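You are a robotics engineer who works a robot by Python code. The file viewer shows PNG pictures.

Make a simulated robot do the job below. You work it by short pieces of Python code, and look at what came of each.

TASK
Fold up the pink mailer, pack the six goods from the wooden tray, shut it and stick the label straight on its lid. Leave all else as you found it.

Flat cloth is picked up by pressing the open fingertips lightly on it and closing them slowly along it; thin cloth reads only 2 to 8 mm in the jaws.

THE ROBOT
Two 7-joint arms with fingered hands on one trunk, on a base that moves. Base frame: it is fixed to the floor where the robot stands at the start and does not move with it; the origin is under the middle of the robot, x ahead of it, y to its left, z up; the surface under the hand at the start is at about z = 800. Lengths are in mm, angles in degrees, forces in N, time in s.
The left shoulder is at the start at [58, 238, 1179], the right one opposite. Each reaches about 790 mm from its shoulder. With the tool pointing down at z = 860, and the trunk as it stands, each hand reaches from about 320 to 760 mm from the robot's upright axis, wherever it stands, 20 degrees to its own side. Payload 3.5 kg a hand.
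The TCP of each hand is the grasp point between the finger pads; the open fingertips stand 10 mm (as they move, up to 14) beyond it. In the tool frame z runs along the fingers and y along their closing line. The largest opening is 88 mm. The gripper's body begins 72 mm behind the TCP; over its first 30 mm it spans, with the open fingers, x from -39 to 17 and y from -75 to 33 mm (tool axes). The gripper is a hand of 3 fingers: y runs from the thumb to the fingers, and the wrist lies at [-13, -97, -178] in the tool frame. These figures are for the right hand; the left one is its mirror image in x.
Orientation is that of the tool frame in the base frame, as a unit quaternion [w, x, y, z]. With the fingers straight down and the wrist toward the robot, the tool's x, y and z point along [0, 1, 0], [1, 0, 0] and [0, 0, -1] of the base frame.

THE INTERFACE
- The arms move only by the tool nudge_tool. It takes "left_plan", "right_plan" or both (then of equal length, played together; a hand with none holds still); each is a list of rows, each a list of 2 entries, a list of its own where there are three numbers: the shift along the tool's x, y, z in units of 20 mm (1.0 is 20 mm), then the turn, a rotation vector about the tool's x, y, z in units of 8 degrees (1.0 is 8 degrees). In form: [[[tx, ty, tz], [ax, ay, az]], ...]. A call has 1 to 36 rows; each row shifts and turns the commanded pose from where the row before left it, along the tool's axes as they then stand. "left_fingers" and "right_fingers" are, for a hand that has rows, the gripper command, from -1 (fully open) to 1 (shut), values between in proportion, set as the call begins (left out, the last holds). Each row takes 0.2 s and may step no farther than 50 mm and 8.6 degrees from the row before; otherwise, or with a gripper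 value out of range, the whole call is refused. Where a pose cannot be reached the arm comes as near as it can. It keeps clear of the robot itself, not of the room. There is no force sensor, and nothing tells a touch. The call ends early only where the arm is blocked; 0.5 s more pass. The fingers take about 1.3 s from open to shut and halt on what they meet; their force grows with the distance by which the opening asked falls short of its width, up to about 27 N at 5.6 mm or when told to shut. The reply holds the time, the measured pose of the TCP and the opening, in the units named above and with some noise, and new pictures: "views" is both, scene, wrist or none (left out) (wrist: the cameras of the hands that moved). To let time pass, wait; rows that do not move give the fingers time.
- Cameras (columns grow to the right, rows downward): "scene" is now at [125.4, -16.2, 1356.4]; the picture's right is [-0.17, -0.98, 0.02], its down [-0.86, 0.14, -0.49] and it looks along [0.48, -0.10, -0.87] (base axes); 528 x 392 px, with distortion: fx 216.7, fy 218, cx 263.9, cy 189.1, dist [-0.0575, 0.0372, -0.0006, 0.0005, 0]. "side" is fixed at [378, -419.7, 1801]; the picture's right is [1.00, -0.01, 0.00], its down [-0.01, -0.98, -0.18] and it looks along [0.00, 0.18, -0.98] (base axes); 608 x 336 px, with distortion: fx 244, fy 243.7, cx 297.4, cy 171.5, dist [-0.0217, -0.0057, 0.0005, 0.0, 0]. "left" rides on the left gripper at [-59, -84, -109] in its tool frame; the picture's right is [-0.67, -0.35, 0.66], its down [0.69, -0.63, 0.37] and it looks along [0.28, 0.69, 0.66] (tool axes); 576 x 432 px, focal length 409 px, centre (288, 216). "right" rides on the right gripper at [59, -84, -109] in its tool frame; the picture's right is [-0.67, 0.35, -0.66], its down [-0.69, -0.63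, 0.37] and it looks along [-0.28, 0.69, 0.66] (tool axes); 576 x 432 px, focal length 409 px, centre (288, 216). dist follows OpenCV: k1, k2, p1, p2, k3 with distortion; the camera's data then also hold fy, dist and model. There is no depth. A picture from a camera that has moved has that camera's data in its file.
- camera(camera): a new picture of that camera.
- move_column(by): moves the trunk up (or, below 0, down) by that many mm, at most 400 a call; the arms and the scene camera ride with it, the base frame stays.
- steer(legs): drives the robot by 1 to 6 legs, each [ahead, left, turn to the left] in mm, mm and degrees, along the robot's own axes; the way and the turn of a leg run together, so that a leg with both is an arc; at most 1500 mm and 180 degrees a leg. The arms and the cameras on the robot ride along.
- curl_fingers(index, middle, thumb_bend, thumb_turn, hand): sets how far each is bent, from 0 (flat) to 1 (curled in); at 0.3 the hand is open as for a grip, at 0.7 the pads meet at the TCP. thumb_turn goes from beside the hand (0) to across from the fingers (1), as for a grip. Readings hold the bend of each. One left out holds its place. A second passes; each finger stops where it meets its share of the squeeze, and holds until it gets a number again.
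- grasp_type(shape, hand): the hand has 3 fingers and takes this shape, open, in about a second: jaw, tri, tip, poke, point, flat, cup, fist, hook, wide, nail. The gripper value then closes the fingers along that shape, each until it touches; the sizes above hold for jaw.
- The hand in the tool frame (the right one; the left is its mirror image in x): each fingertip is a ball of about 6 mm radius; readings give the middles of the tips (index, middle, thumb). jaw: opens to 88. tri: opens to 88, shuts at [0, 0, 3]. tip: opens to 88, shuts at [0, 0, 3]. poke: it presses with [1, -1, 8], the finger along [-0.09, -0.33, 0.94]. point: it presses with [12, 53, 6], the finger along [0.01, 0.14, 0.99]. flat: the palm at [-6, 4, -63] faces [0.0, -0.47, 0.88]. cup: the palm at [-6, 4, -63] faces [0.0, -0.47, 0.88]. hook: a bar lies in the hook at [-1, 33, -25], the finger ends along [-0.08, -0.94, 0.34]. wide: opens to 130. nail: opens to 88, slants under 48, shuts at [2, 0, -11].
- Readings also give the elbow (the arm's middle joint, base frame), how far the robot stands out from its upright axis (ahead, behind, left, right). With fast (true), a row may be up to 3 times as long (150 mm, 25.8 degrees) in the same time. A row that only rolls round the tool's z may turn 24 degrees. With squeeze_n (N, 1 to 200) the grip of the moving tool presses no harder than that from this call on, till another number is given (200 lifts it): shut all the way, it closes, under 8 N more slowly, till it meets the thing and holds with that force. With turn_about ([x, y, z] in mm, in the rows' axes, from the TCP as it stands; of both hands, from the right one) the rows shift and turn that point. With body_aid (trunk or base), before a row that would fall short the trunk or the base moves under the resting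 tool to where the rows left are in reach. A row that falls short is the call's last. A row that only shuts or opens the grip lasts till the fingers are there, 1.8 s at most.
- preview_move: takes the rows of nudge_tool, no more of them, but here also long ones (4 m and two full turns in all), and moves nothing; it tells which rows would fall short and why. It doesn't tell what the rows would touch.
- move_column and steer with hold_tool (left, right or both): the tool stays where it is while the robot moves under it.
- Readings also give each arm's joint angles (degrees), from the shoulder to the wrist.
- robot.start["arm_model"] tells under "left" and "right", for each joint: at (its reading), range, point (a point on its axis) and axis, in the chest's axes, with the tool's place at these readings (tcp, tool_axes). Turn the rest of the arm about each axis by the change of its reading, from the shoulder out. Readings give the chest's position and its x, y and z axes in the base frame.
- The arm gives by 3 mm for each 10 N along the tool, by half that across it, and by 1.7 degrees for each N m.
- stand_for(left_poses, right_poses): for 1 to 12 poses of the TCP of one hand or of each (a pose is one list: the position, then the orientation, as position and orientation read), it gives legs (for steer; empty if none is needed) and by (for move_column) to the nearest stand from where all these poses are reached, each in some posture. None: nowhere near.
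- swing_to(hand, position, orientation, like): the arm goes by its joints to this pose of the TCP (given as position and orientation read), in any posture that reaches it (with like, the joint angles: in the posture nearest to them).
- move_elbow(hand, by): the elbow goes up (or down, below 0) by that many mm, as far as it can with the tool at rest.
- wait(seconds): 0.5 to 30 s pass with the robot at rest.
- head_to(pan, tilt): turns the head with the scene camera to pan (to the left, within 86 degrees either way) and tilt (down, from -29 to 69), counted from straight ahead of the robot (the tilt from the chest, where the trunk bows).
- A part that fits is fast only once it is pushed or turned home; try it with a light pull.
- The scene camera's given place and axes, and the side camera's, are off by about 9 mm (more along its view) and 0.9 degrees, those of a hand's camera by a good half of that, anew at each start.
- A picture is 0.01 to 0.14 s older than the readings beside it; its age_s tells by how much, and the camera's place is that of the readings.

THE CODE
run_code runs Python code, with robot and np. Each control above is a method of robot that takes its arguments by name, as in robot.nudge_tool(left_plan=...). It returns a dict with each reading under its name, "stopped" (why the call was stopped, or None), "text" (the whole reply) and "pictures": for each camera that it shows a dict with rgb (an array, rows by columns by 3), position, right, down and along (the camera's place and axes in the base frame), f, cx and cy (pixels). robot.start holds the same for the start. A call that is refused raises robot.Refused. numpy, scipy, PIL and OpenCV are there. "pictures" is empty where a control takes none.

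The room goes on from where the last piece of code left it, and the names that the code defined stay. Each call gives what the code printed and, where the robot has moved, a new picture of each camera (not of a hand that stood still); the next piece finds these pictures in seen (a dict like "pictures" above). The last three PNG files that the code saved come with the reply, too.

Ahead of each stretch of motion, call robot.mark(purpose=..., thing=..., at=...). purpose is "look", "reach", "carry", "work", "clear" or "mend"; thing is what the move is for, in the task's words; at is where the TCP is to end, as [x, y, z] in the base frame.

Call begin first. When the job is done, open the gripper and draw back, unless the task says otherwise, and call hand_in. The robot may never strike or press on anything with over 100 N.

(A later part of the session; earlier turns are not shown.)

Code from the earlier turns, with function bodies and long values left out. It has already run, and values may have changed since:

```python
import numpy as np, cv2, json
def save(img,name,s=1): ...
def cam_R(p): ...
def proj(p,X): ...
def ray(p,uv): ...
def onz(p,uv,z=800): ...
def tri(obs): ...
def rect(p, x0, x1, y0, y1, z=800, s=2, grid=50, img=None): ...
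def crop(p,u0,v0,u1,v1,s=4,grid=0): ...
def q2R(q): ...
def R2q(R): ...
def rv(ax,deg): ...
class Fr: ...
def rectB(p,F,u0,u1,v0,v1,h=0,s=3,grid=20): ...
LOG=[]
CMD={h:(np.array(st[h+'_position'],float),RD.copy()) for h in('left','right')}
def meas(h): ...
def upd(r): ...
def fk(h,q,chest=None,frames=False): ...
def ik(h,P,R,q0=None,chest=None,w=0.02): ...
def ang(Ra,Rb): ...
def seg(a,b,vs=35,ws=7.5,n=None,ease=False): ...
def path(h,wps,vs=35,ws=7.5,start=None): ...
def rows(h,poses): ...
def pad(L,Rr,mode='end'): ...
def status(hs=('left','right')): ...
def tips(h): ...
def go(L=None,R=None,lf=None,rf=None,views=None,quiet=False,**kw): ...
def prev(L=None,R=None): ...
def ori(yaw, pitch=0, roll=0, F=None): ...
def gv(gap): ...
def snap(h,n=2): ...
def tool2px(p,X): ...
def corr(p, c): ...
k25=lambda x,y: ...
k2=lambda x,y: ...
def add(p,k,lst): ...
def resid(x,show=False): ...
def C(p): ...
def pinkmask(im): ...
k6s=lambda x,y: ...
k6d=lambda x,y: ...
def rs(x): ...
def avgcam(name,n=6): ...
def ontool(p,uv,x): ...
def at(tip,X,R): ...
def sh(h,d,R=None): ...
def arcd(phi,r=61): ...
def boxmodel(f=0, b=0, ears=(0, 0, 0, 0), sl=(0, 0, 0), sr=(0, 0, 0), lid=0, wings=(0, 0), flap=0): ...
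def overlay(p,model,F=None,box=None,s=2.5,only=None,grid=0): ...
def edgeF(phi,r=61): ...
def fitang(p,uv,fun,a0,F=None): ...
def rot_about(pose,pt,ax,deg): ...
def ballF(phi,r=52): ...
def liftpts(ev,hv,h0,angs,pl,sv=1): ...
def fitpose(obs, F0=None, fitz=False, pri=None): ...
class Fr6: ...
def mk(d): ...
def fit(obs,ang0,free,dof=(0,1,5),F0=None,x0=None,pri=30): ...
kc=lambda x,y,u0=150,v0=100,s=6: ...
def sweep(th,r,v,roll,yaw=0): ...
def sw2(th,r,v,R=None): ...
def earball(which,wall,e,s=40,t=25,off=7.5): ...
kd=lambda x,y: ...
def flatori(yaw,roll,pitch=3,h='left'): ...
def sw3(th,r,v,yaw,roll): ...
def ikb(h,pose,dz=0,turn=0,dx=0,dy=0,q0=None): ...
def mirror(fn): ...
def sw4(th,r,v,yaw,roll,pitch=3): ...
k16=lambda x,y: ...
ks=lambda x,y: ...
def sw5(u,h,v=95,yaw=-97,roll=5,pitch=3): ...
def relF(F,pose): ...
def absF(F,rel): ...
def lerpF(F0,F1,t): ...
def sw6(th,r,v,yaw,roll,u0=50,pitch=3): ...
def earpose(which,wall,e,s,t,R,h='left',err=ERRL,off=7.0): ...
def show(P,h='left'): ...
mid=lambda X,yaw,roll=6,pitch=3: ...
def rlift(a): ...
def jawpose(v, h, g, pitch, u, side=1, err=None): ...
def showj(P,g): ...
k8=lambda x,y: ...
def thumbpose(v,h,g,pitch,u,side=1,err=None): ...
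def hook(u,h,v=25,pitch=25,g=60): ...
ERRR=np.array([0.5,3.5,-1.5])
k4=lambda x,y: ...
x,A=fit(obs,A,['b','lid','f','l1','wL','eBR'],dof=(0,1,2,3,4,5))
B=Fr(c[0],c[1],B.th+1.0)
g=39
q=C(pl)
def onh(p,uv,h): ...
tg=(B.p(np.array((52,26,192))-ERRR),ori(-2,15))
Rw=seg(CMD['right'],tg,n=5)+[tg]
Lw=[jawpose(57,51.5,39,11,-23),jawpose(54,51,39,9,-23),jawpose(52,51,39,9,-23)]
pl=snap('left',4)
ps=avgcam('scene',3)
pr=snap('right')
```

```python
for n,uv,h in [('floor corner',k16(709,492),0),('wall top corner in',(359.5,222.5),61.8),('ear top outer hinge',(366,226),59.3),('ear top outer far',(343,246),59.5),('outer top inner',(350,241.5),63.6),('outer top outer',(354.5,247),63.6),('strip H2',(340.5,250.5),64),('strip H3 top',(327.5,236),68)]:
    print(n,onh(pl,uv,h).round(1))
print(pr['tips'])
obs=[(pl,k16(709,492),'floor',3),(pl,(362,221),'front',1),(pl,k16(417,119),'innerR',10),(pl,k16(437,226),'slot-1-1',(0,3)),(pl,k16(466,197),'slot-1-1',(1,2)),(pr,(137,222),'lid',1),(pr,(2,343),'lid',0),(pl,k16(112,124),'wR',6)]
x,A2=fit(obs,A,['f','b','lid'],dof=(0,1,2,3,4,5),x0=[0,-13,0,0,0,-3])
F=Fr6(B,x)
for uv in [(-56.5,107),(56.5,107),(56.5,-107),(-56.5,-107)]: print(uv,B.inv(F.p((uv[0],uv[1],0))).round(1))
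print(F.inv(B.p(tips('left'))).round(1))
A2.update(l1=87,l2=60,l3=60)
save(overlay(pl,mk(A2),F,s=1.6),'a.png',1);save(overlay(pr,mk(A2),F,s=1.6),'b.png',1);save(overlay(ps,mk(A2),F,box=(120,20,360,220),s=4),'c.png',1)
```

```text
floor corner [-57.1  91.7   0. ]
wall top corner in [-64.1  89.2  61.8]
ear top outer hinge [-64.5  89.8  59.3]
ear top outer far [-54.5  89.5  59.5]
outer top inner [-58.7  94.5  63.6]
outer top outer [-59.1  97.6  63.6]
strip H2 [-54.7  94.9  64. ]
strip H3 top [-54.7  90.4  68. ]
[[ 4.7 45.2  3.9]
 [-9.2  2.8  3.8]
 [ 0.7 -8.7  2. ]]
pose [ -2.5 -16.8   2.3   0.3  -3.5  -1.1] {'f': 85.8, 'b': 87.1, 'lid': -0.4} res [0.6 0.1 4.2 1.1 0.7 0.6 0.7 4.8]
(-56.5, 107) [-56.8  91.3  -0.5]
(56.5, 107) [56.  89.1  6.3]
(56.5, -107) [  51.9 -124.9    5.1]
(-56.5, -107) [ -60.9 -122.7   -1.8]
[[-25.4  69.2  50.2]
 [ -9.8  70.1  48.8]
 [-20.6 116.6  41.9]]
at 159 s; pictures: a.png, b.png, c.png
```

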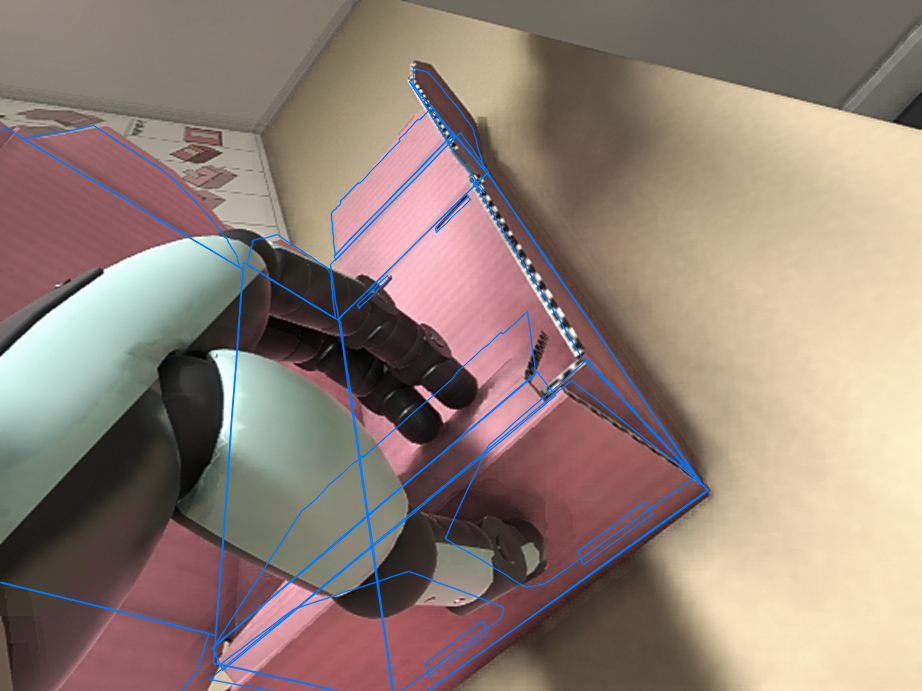

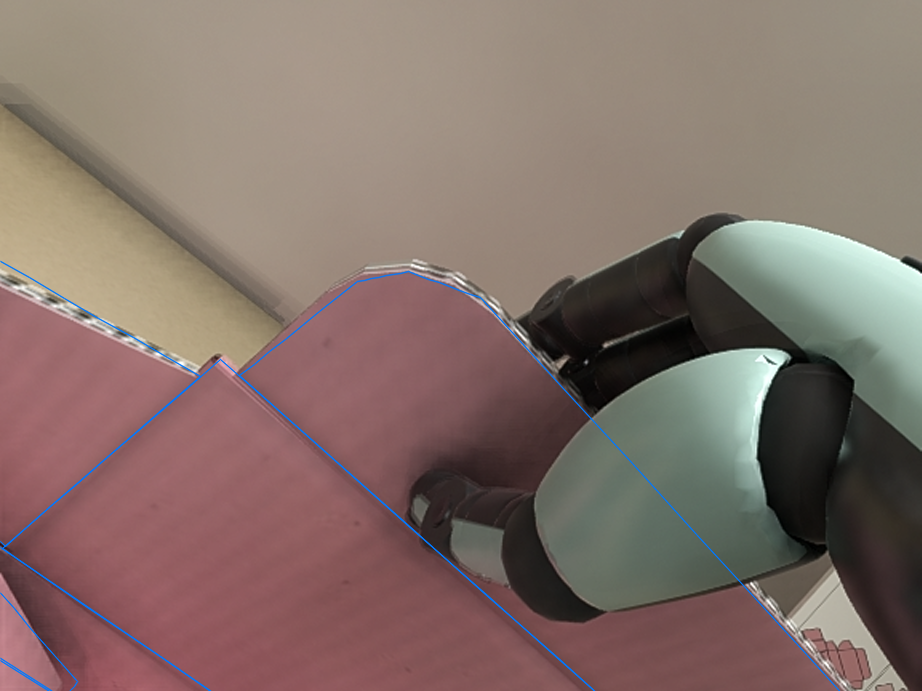

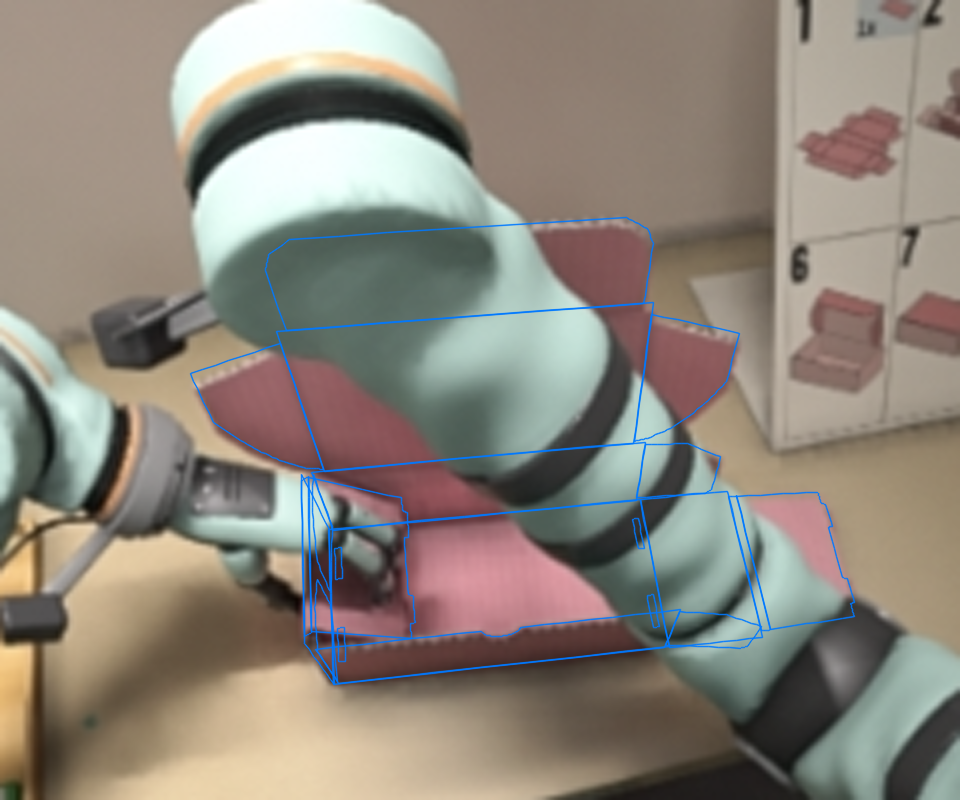

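```python
Lw=[sh('left',(0,-3,-0.5)),sh('left',(0,-6,-1))]
go(Lw); status(['right'])
pl=snap('left',3); ps=avgcam('scene',2)
save(overlay(pl,mk(A2),F,s=1.6),'a.png',1); save(crop(pl,300,190,380,260,12,10),'b.png',1)
```

```text
t 159.5
left B [-25.6  73.2  48.1] err [-1.1  3.5  1. ] aerr [ 0.  -0.3  0.2] gap 38.0 bend [0.52, 0.53, 0.54, 1.0] q [38.5, 26.4, -21.0, 106.2, 104.4, -103.0, -9.5] elb [270.2, 286.3, 894.5]
   tips(B) [[-30.2, 47.5, 49.5], [-15.4, 48.1, 48.7], [-25.8, 97.1, 41.2]] tool [[-4.7, 25.6, 2.6], [10.1, 24.9, 3.4], [-0.2, -24.7, 3.1]]
right B [ 50.   24.3 195.4] err [-1.5  1.8  1.9] aerr [-0.2 -0.2  0.6] gap 0.0 bend [0.64, 0.63, 0.7, 1.0] q [57.3, -0.3, -28.6, 111.1, 44.6, -145.1, 96.8] elb [219.1, -230.9, 928.5]
   tips(B) [[64.9, 27.8, 196.8], [61.1, 13.3, 189.8], [53.8, 24.2, 193.9]] tool [[3.9, 14.7, 2.5], [-10.7, 9.5, 8.4], [0.0, 3.3, 2.4]]
at 160 s; pictures: scene, right, left, side, a.png, b.png
```

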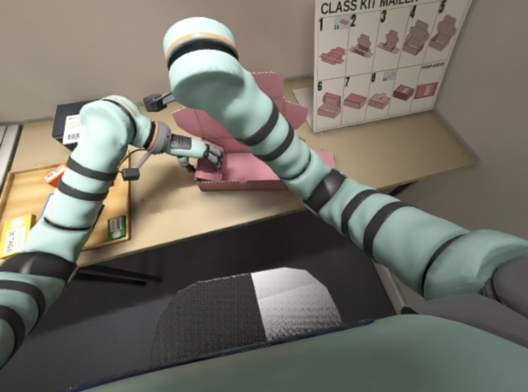

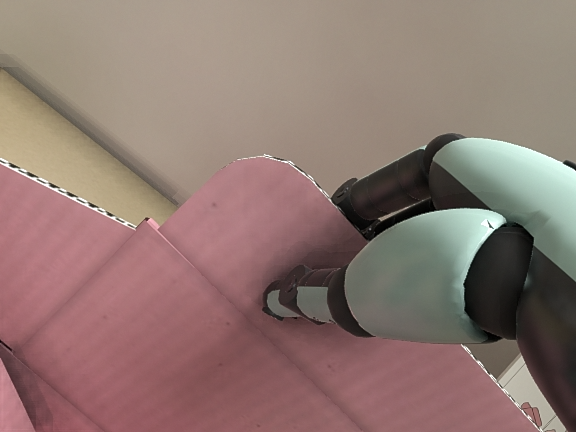

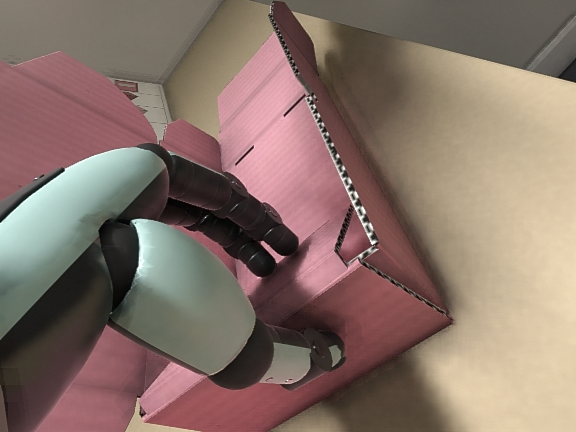

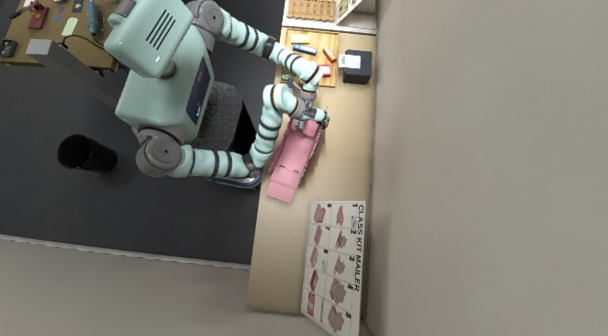

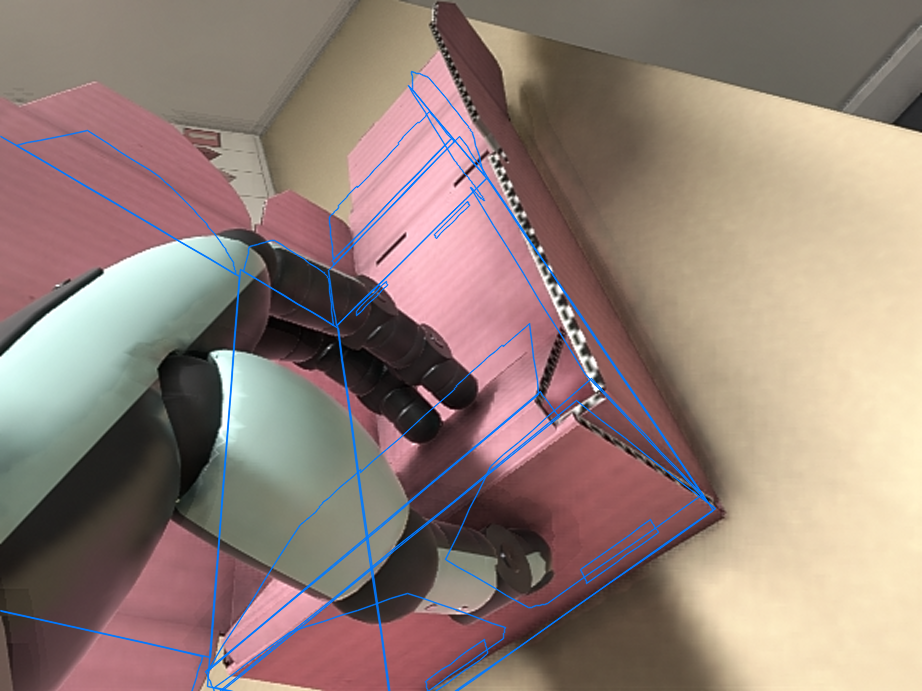

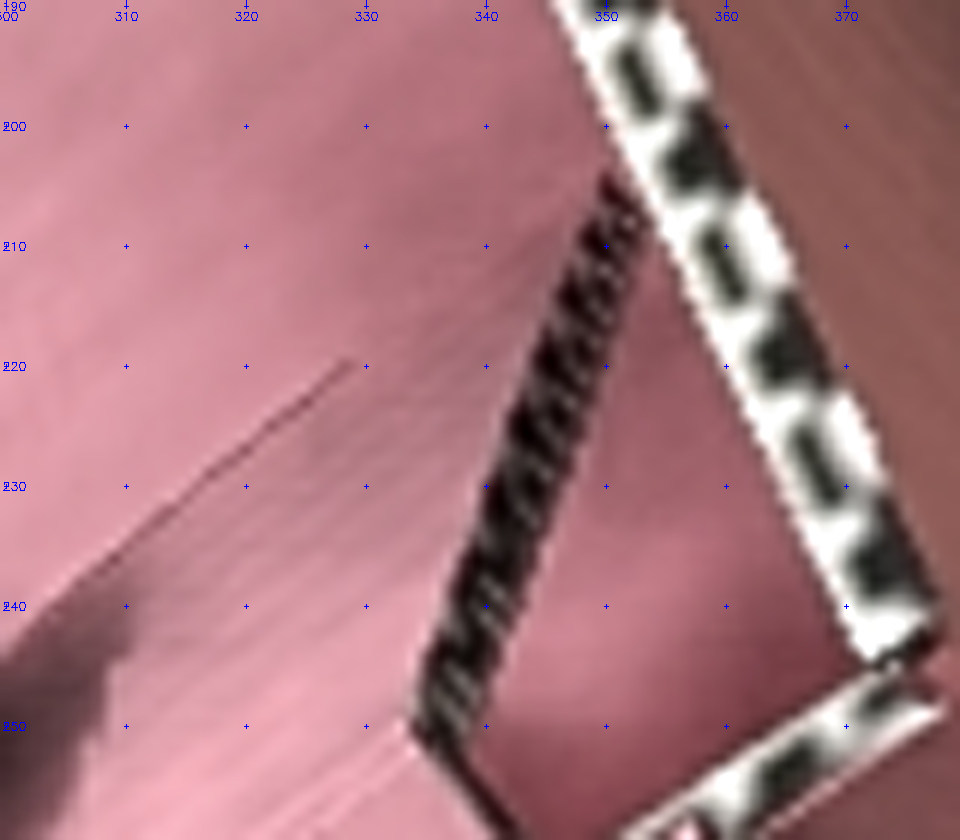

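```python
pr=snap('right',2)
obs=[(pl,k16(724,513),'floor',3),(pl,(375,243.5),'front',1),(pl,k16(441,57),'innerR',10),(pl,k16(349,157),'innerR',1),(pl,k16(455,185),'slot-1-1',(0,3)),(pl,k16(487,153),'slot-1-1',(1,2)),(pl,k16(377,264),'slot1-1',(1,2)),(pl,k16(405,234),'slot1-1',(0,3)),(pr,(149,218),'lid',1),(pl,k16(97,82),'wR',6),(pl,k16(577,416),'outerL',2),(pl,k16(537,401),'stripL',2),(pl,k16(564,331),'innerL',10),(pl,k16(228,668),'outerL',1)]
obs[4],obs[5]=(pl,k16(455,185),'slot-1-1',(0,3)),(pl,k16(487,153),'slot-1-1',(1,2))
x,A2=fit(obs,A2,['f','b','lid','l1','l2','l3'],dof=(0,1,2,3,4,5),x0=[-10,-20,8,-4,0,-8])
F=Fr6(B,x)
for uv in [(-56.5,107),(56.5,107),(56.5,-107),(-56.5,-107)]: print(uv,B.inv(F.p((uv[0],uv[1],0))).round(1))
print(F.inv(B.p(tips('left'))).round(1))
save(overlay(pl,mk(A2),F,s=1.6),'a.png',1);save(overlay(pr,mk(A2),F,s=1.6),'b.png',1);save(overlay(ps,mk(A2),F,box=(120,20,360,220),s=4),'c.png',1)
```

```text
pose [-16.6 -20.6   5.1  -2.8  -0.9  -7.5] {'f': 83.9, 'b': 91.9, 'lid': -12.3, 'l1': 89.6, 'l2': 54.9, 'l3': 72.1} res [0.5 0.  4.4 0.2 0.5 0.7 0.5 0.4 0.7 1.7 0.5 0.8 0.2 1. ]
(-56.5, 107) [-58.5  92.8  -1.1]
(56.5, 107) [53.5 77.9  0.8]
(56.5, -107) [  25.3 -133.9   11.2]
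(-56.5, -107) [ -86.7 -119.1    9.4]
[[-21.7  63.4  47.9]
 [ -7.1  66.   47. ]
 [-24.  113.5  42.1]]
at 160 s; pictures: a.png, b.png, c.png
```

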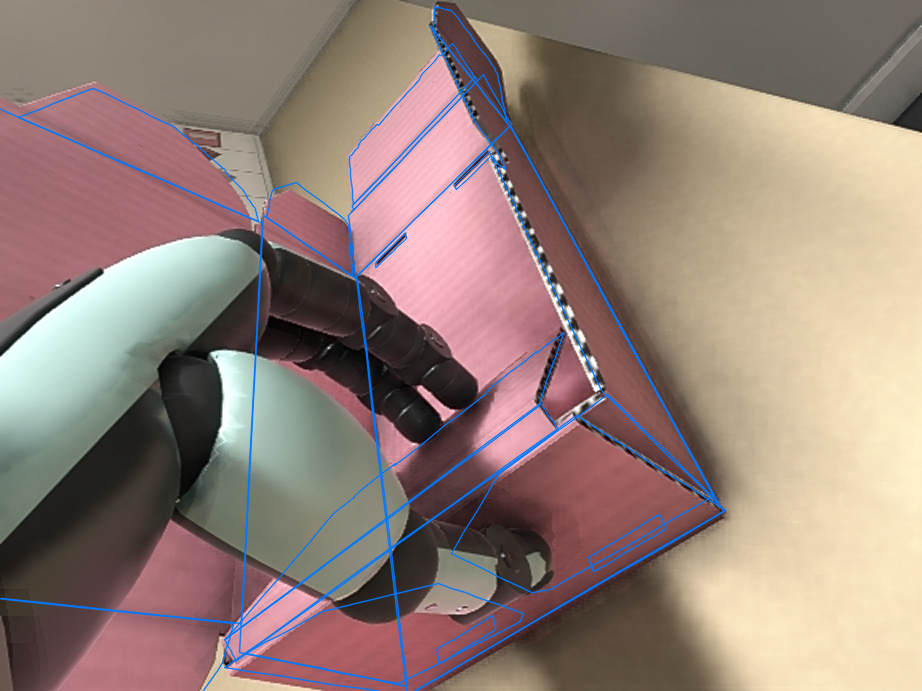

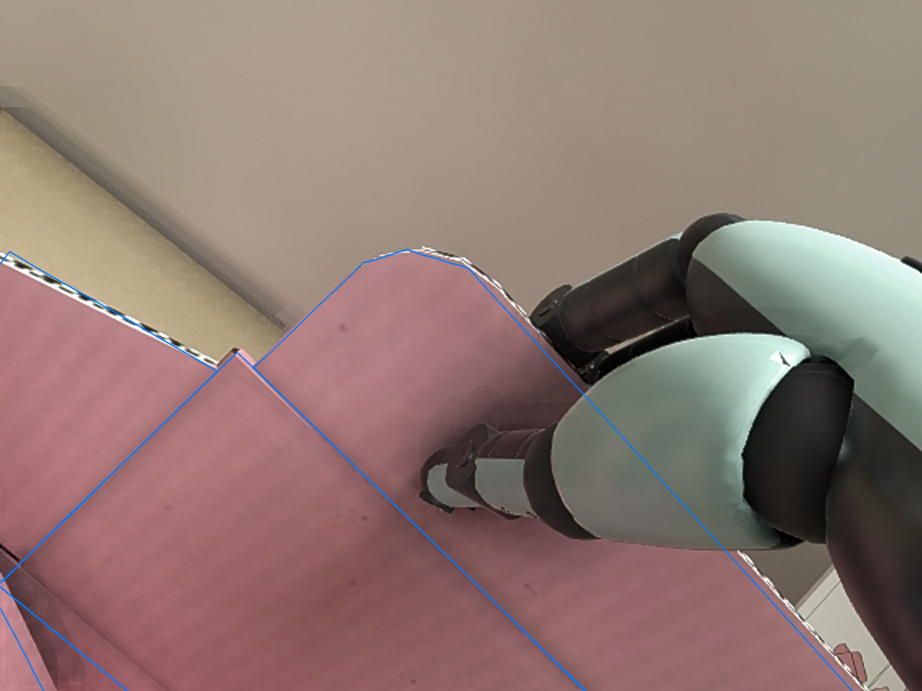

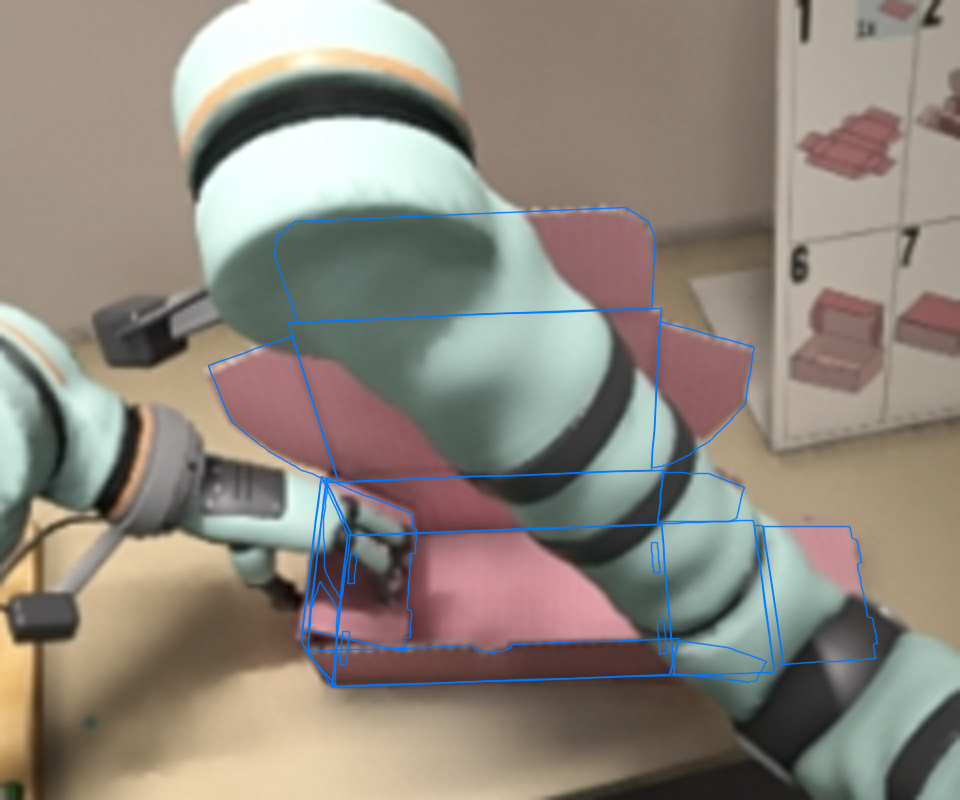

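```python
ERRL=np.array([-0.5,3.0,1.5])
def jawF(F,v,h,g,pitch,u,yaw=0,side=1,err=None):
    err=ERRL if err is None else err
    R=F.R@(B.R.T@ori(-90*side+yaw,pitch)); return (F.p((u,side*v,h))-B.R@err-R@np.array((2*side,g/2+5.5,3)),R)
g=25
Lw=[jawF(F,66.5,42,35,3,-17,5),jawF(F,71.5,36,29,-1,-19,3),jawF(F,76,32,g,-4,-20,1)]
for p,gg in zip(Lw,[35,29,25]): print([F.inv(p[0]+B.R@ERRL+p[1]@np.array(t)).round(1).tolist() for t in ((0,gg/2+5.5,3),(0,-gg/2-6.3,2.8))])
robot.mark(purpose='work',thing='left inner wall of the pink mailer (roll in and press home)',at=list(map(float,F.p((-20,104,28)))))
r=go(Lw,lf=gv(g))
print(F.inv(B.p(tips('left'))).round(1))
pl=snap('left',2); ps=avgcam('scene',2)
A2.update(l2=77,l3=78)
save(overlay(pl,mk(A2),F,s=1.6),'a.png',1); save(overlay(ps,mk(A2),F,box=(160,100,280,210),s=8),'b.png',1)
```

```text
[[-19.0, 66.3, 42.0], [-23.1, 112.9, 39.8]]
[[-21.0, 71.4, 36.0], [-23.1, 112.1, 36.9]]
[[-22.0, 76.0, 32.0], [-22.6, 112.7, 34.8]]
t 160.6
left B [-26.4  77.1  37.1] err [-0.2  3.1  2.3] aerr [-0.2  0.   0.2] gap 19.3 bend [0.68, 0.67, 0.63, 1.0] q [43.7, 27.3, -27.2, 104.0, 104.9, -109.8, -7.4] elb [291.4, 277.3, 909.4]
   tips(B) [[-32.8, 66.8, 35.5], [-18.3, 63.9, 37.1], [-28.3, 83.3, 38.5]] tool [[-5.2, 10.9, 1.3], [9.5, 12.2, -0.1], [-2.5, -6.0, -1.3]]
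[[-27.   82.9  35. ]
 [-12.3  81.8  36.3]
 [-24.7  99.7  38.7]]
at 161 s; pictures: scene, left, side, a.png, b.png
```

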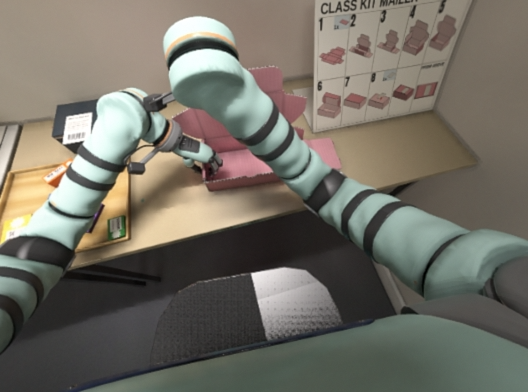

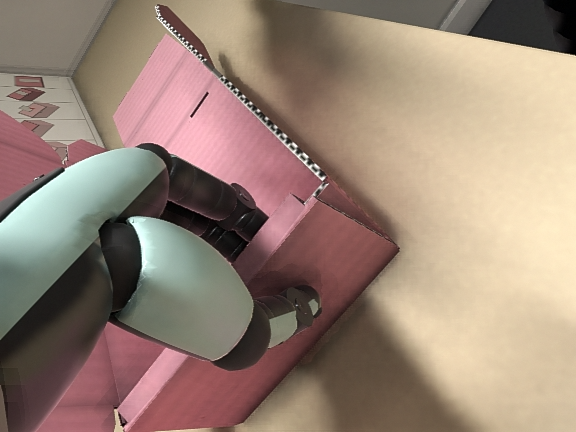

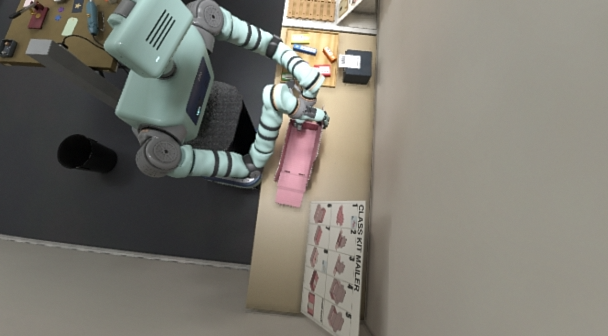

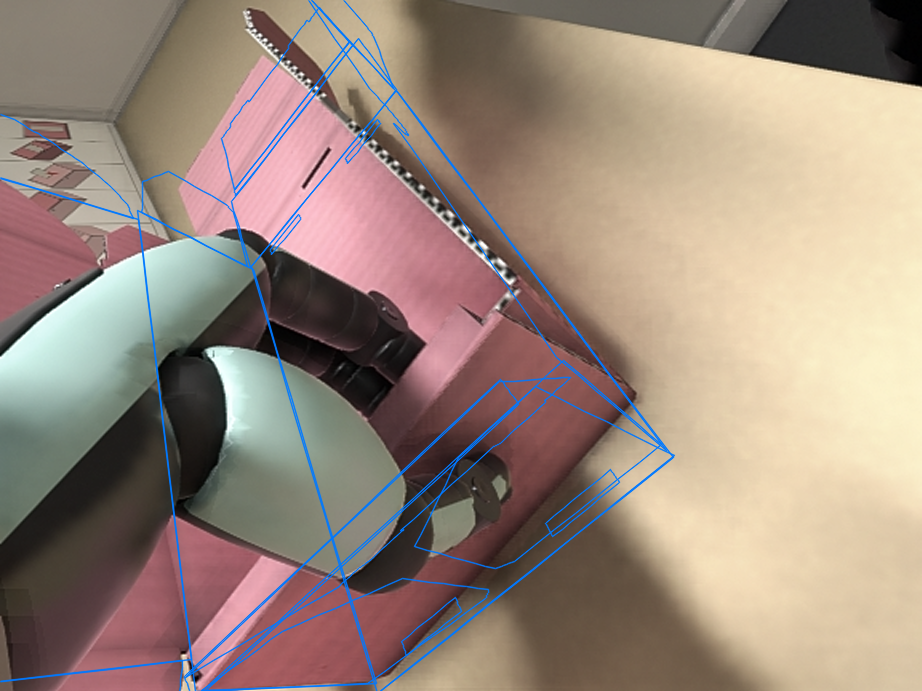

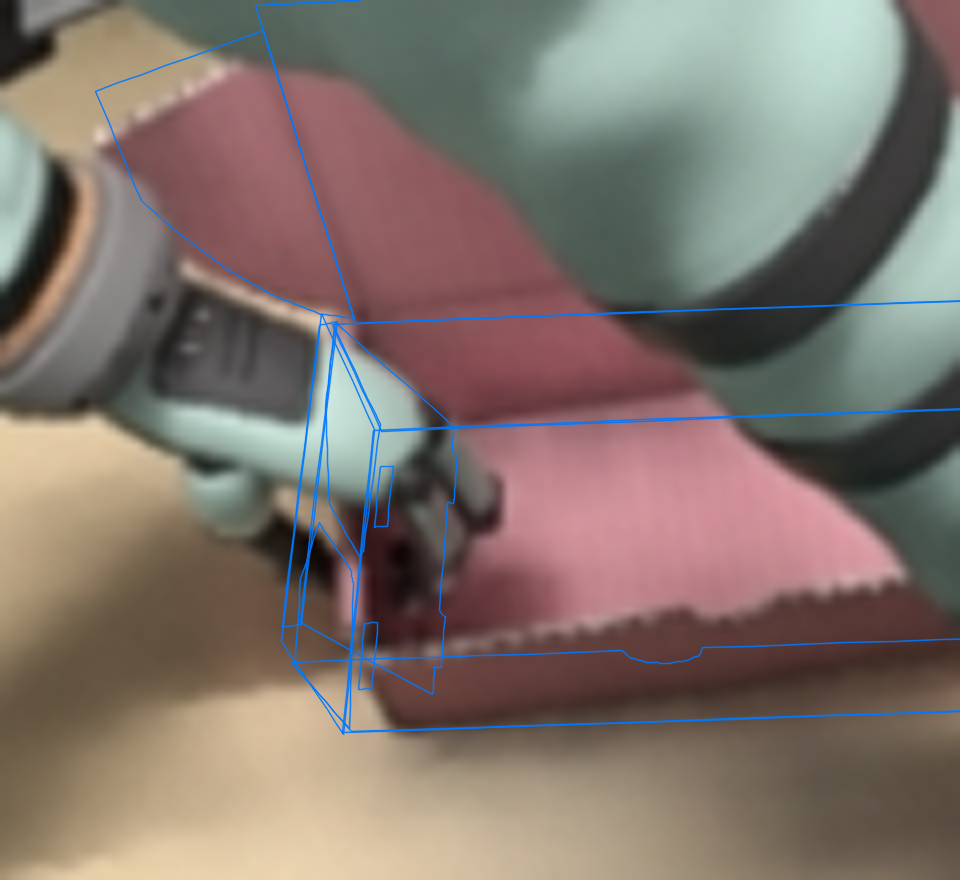

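```python
print(r['text'])
pr=snap('right',2); pl=snap('left',3)
save(crop(pl,270,160,350,230,12,10),'b.png',1); save(pl['rgb'],'a.png',1.6); save(pr['rgb'],'c.png',1.6)
```

```text
time: 160.6
left_position: [403.5, -26.2, 837.1]
left_orientation: [-0.007, 0.986, -0.163, 0.009]
left_finger_gap: 19.3
left_shape: jaw
left_bend: [0.68, 0.67, 0.63, 1.0]
left_fingertips: [[-5.2, 10.9, 1.3], [9.5, 12.2, -0.1], [-2.5, -6.0, -1.3]]
left_joint angles: [43.7, 27.3, -27.2, 104.0, 104.9, -109.8, -7.4]
left_elbow: [291.4, 277.3, 909.4]
right_position: [468.7, -94.6, 996.3]
right_orientation: [0.107, 0.78, 0.612, 0.079]
right_finger_gap: 0.0
right_shape: jaw
right_bend: [0.64, 0.62, 0.7, 1.0]
right_fingertips: [[3.7, 13.6, 2.2], [-9.5, 10.2, 7.9], [-0.7, 1.9, 2.2]]
right_joint angles: [57.4, -0.3, -28.6, 111.2, 44.7, -145.1, 96.8]
right_elbow: [219.1, -230.9, 928.5]
left joints allow a turn about the tool's z of: [60.0, -120.0]
trunk travel left (down, up): [-203.0, 251.0]
robot x, y, heading: [-40.4, 7.2, -11.7]
stands out: [548.0, 242.0, 408.0, 308.0]
chest position: [-15.4, 0.1, 1125.9]
chest axes: [[0.965, -0.2007, -0.169], [0.2035, 0.9791, -0.0006], [0.1656, -0.0338, 0.9856]]
head pan, tilt: [-10.1, 54.1]
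at 162 s; pictures: b.png, a.png, c.png
```

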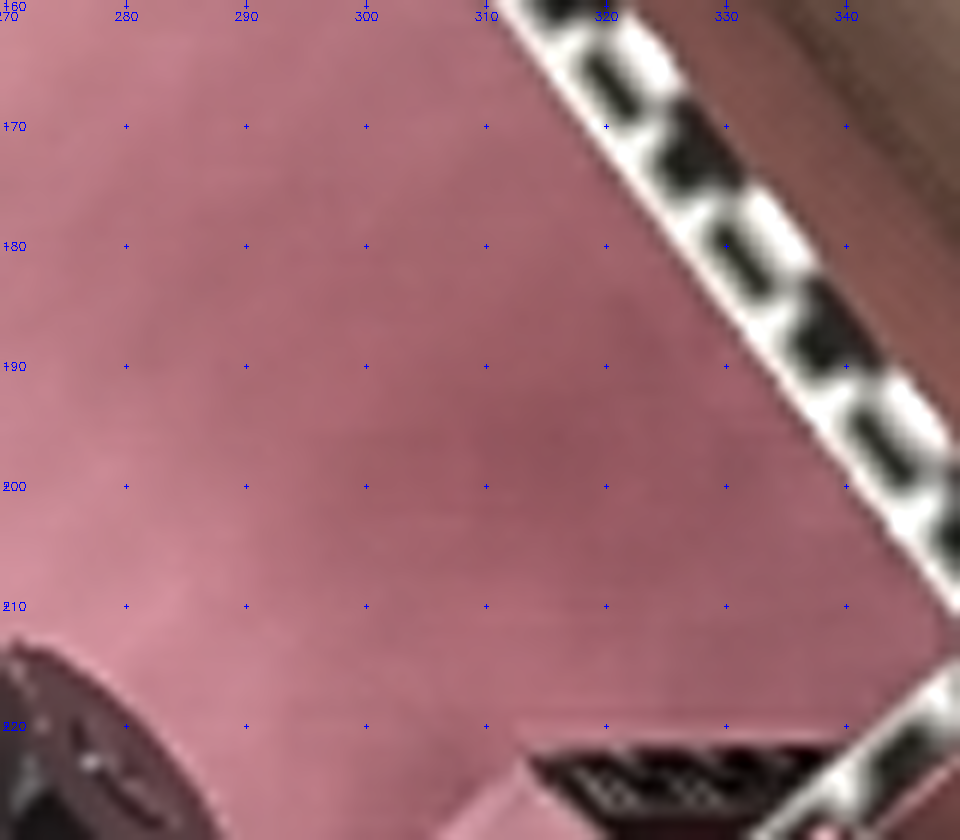

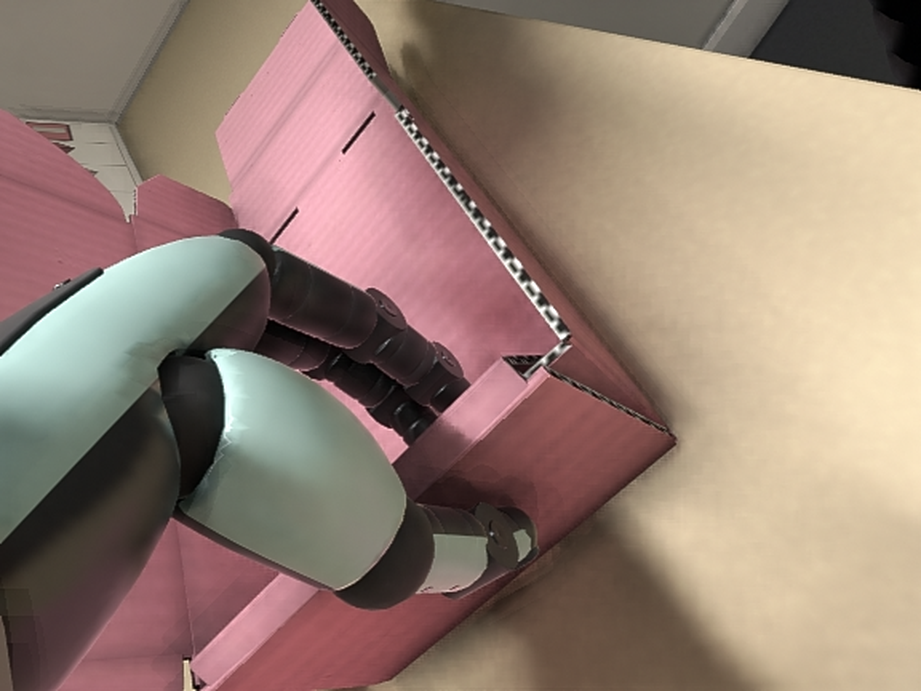

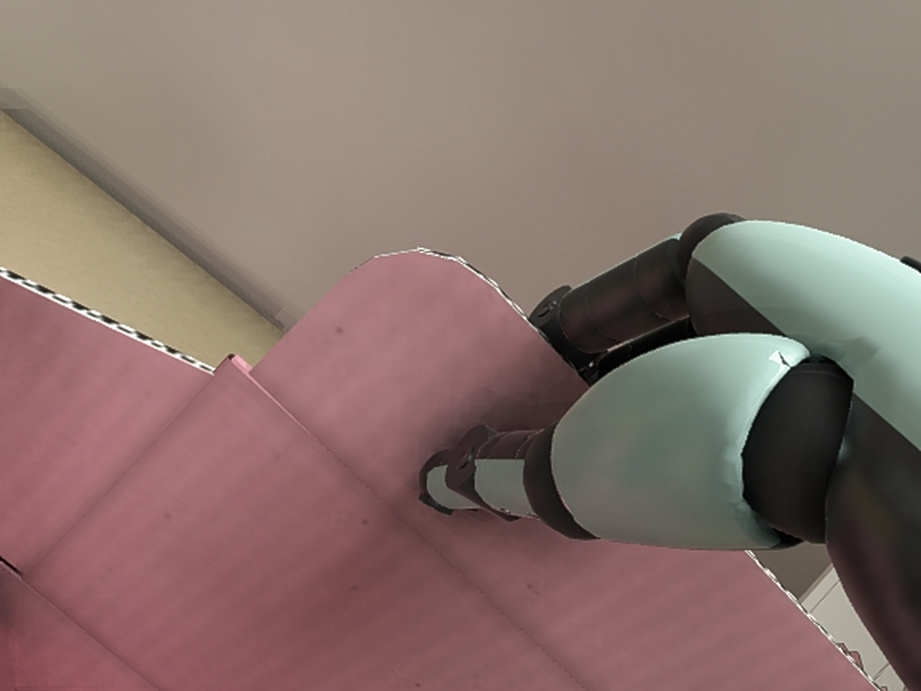

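```python
p0=CMD['left']; Rn=ori(-94,-5)
Lw=seg(p0,(p0[0]+B.R@np.array([0,5,-1]),Rn),n=3)+[(p0[0]+B.R@np.array([0,5,-1]),Rn)]*3
r=go(Lw,lf=1,squeeze_n=12); print([k for k in r.keys() if k not in LOG[-3]]); print(r['text'][-300:])
pl=snap('left',2); ps=avgcam('scene',2)
save(pl['rgb'],'a.png',1.6); save(crop(pl,280,180,360,250,12,10),'b.png',1)
```

```text
t 163.2
left B [-26.6  81.5  36.1] err [-0.4  2.5  2.3] aerr [-0.2 -0.   0.4] gap 16.1 bend [0.68, 0.66, 0.64, 1.0] q [45.2, 28.5, -29.5, 104.6, 103.7, -110.9, -2.2] elb [294.4, 280.0, 916.9]
   tips(B) [[-32.5, 72.1, 32.7], [-18.6, 69.0, 33.3], [-25.6, 90.6, 35.6]] tool [[-5.3, 10.0, 2.6], [8.7, 12.1, 1.8], [0.4, -9.1, 1.3]]
[]
0, -120.0]
trunk travel left (down, up): [-203.0, 251.0]
robot x, y, heading: [-40.4, 7.2, -11.7]
stands out: [549.0, 242.0, 411.0, 308.0]
chest position: [-15.2, 0.2, 1126.0]
chest axes: [[0.9649, -0.2007, -0.1692], [0.2036, 0.9791, -0.0008], [0.1659, -0.0337, 0.9856]]
head pan, tilt: [-10.1, 54.1]
at 163 s; pictures: scene, left, side, a.png, b.png
```

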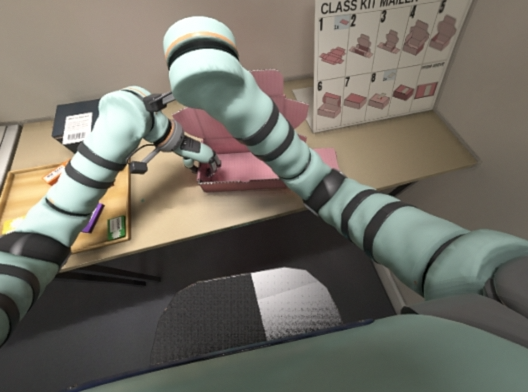

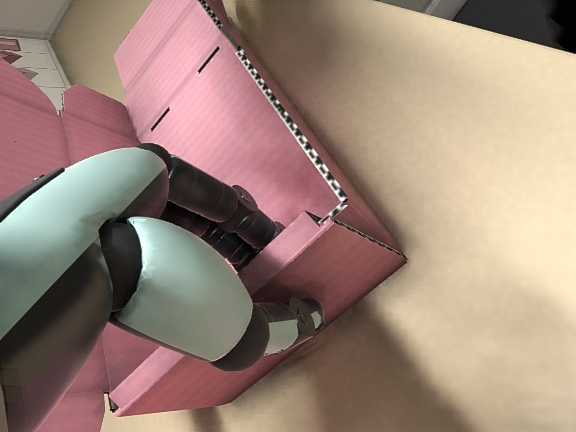

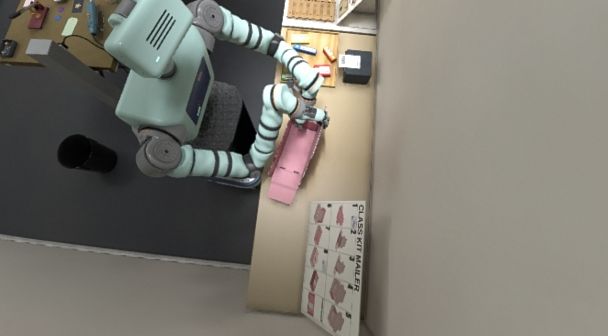

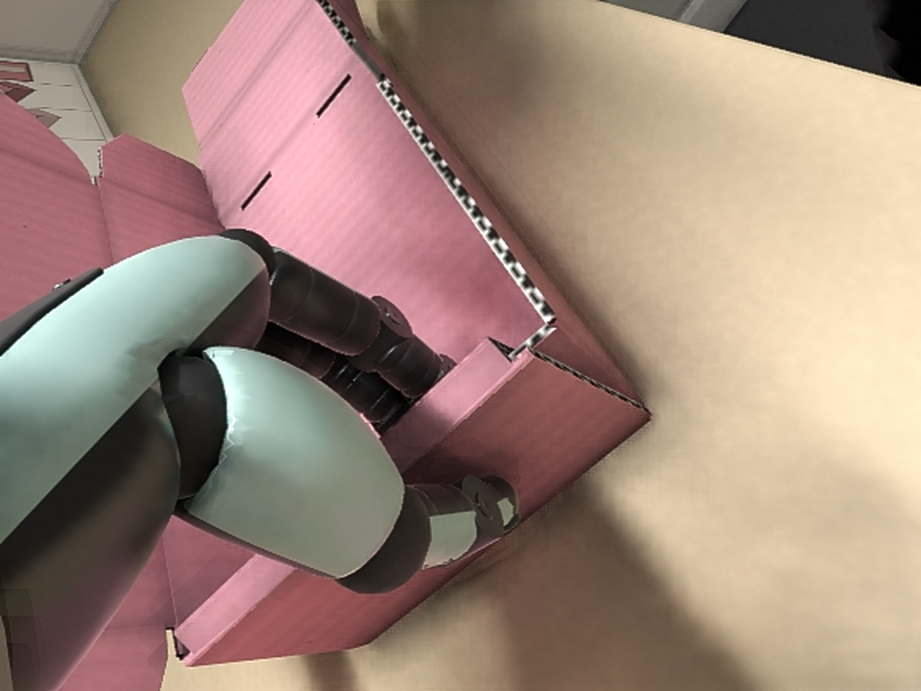

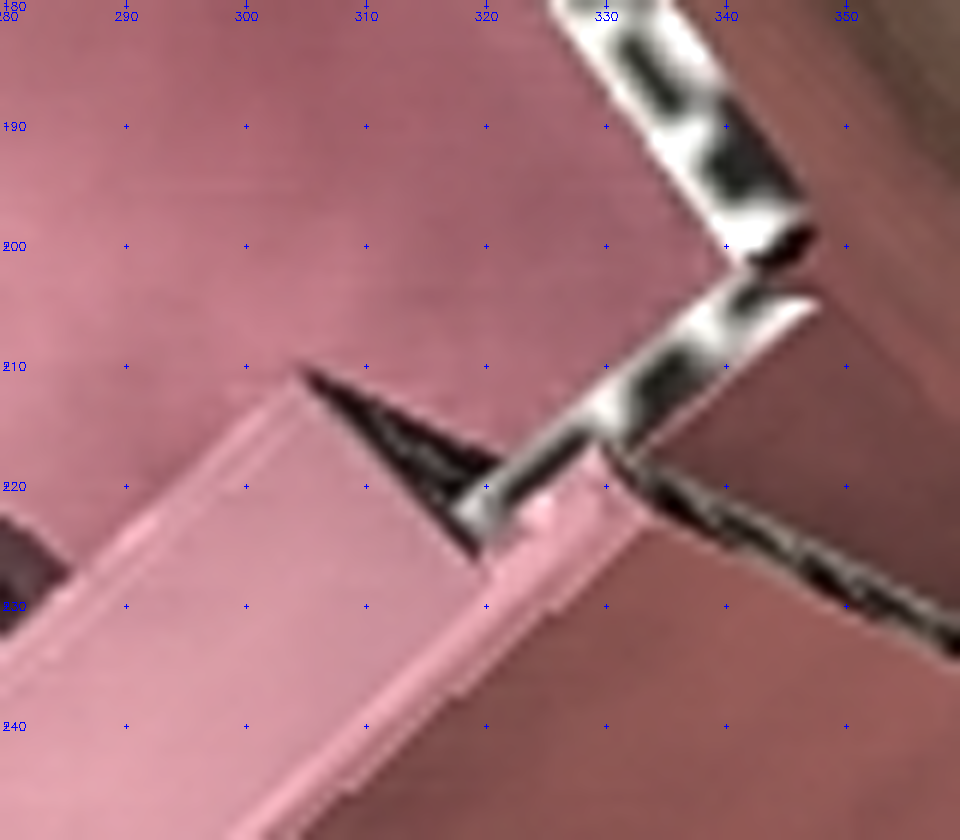

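```python
p0=CMD['left']
Lw=[(p0[0]+[0,0,-d],ori(-94,-5-0.4*d)) for d in (3,6,9,12,13)]
r=go(Lw); print([k for k in r.keys() if k not in LOG[-4]]); print(r['text'][:200])
pl=snap('left',2); ps=avgcam('scene',2)
save(pl['rgb'],'a.png',1.6); save(crop(pl,280,140,380,230,9,10),'b.png',1)
```

```text
t 164.6
left B [-27.8  80.3  23.9] err [-1.6  1.3  3.1] aerr [-0.3 -0.2  0.6] gap 13.4 bend [0.7, 0.67, 0.65, 1.0] q [46.9, 28.2, -33.2, 103.8, 101.1, -112.4, 0.9] elb [301.5, 274.4, 920.0]
   tips(B) [[-33.1, 73.8, 21.3], [-18.8, 69.2, 21.1], [-27.1, 90.8, 23.3]] tool [[-4.9, 7.1, 1.4], [9.7, 10.8, 1.0], [0.1, -10.3, 2.4]]
[]
time: 164.6
left_position: [402.8, -22.8, 823.9]
left_orientation: [-0.085, 0.987, -0.137, 0.014]
left_finger_gap: 13.4
left_shape: jaw
left_bend: [0.7, 0.67, 0.65, 1.0]
left_fingertips: [[-4.9, 7.1,
at 165 s; pictures: scene, left, side, a.png, b.png
```

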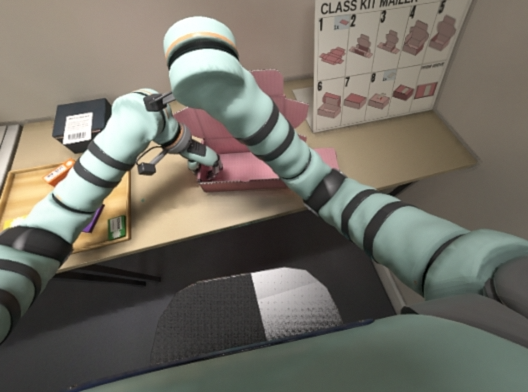

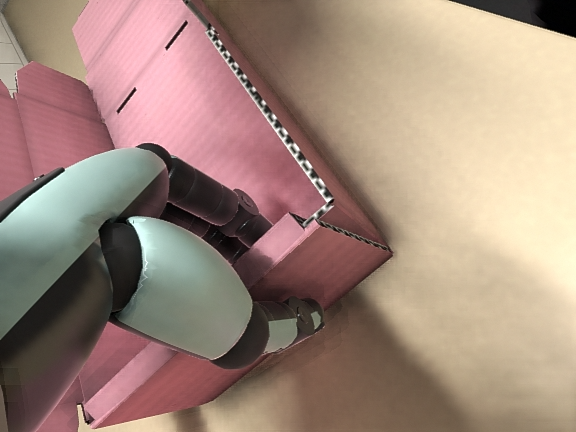

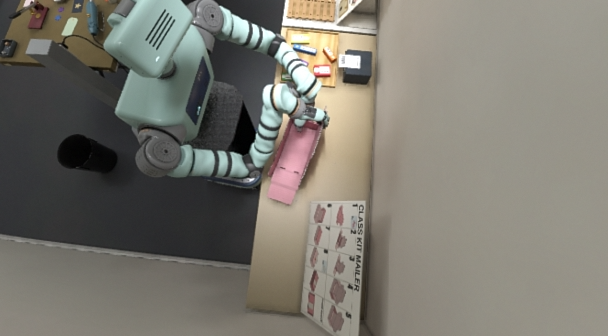

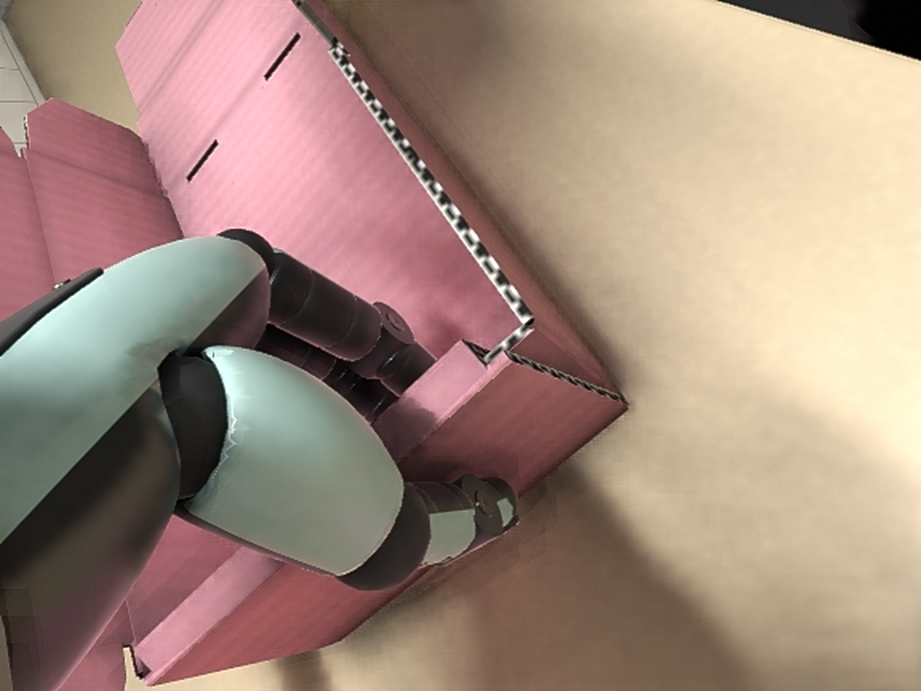

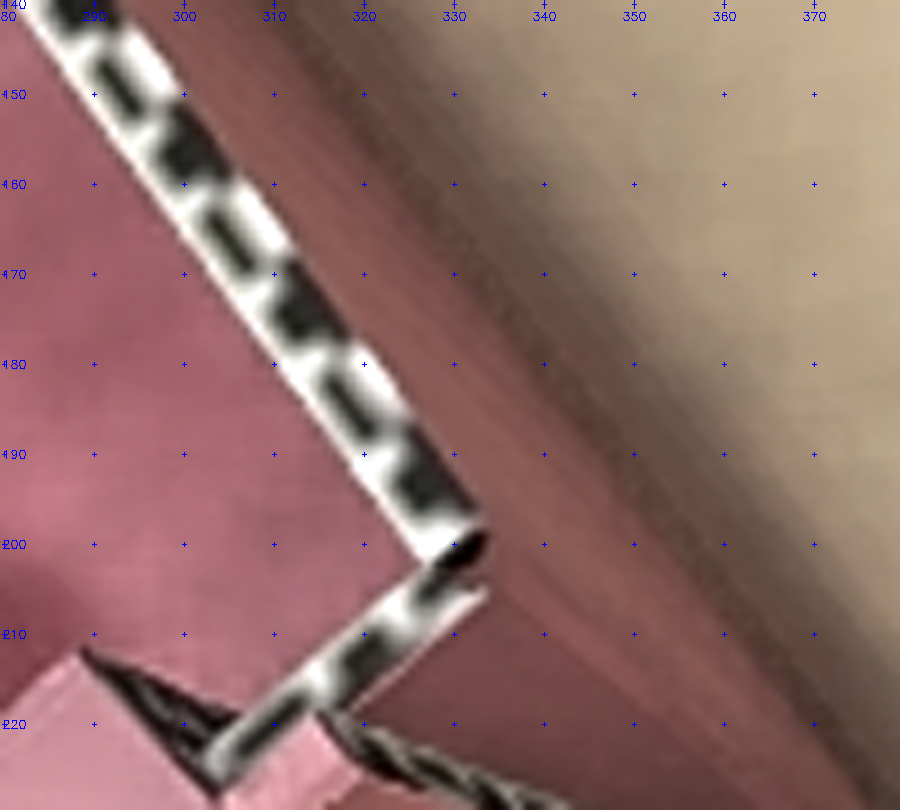

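```python
obs=[(pl,k16(629,404),'floor',3),(pl,(330,199.5),'front',1),(pl,k16(266,78),'slot-1-1',(0,3)),(pl,k16(298,35),'slot-1-1',(1,2)),(pl,k16(189,180),'slot1-1',(1,2)),(pl,k16(216,142),'slot1-1',(0,3)),(pl,k16(117,45),'innerR',1),(pl,(316.5,221),'outerL',2),(pl,k16(150,683),'outerL',1),(pl,k16(340,642),'floor',0),(pl,k16(135,131),'floor',1)]
obs.pop(-1)
for o in obs[2:6]: pass
x,A2=fit(obs,A2,['f','l1'],dof=(0,1,2,3,4,5),x0=x)
F=Fr6(B,x)
for uv in [(-56.5,107),(56.5,107),(56.5,-107),(-56.5,-107)]: print(uv,B.inv(F.p((uv[0],uv[1],0))).round(1))
print(F.inv(B.p(tips('left'))).round(1))
ims=[]
for l2,l3 in[(90,90),(75,98),(60,113)]:
    A3=dict(A2); A3.update(l2=l2,l3=l3); ims.append(overlay(pl,mk(A3),F,box=(275,195,335,245),s=8,only=['stripL','innerL','outerL']))
save(np.hstack(ims),'b.png',1); save(overlay(pl,mk(A2),F,s=1.6),'a.png',1)
```

```text
pose [-16.9 -25.4   6.1  -4.3  -0.2  -6. ] {'f': 83.4, 'l1': 89.7} res [0.5 0.5 0.1 0.6 0.5 0.3 0.4 0.2 0.9 1.4]
(-56.5, 107) [-61.9  86.7  -2. ]
(56.5, 107) [50.5 74.8 -1.7]
(56.5, -107) [  28.  -137.4   14.3]
(-56.5, -107) [ -84.3 -125.6   14. ]
[[-26.5  95.5  22.4]
 [-11.7  92.5  22. ]
 [-22.3 112.8  25.7]]
at 165 s; pictures: b.png, a.png
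```

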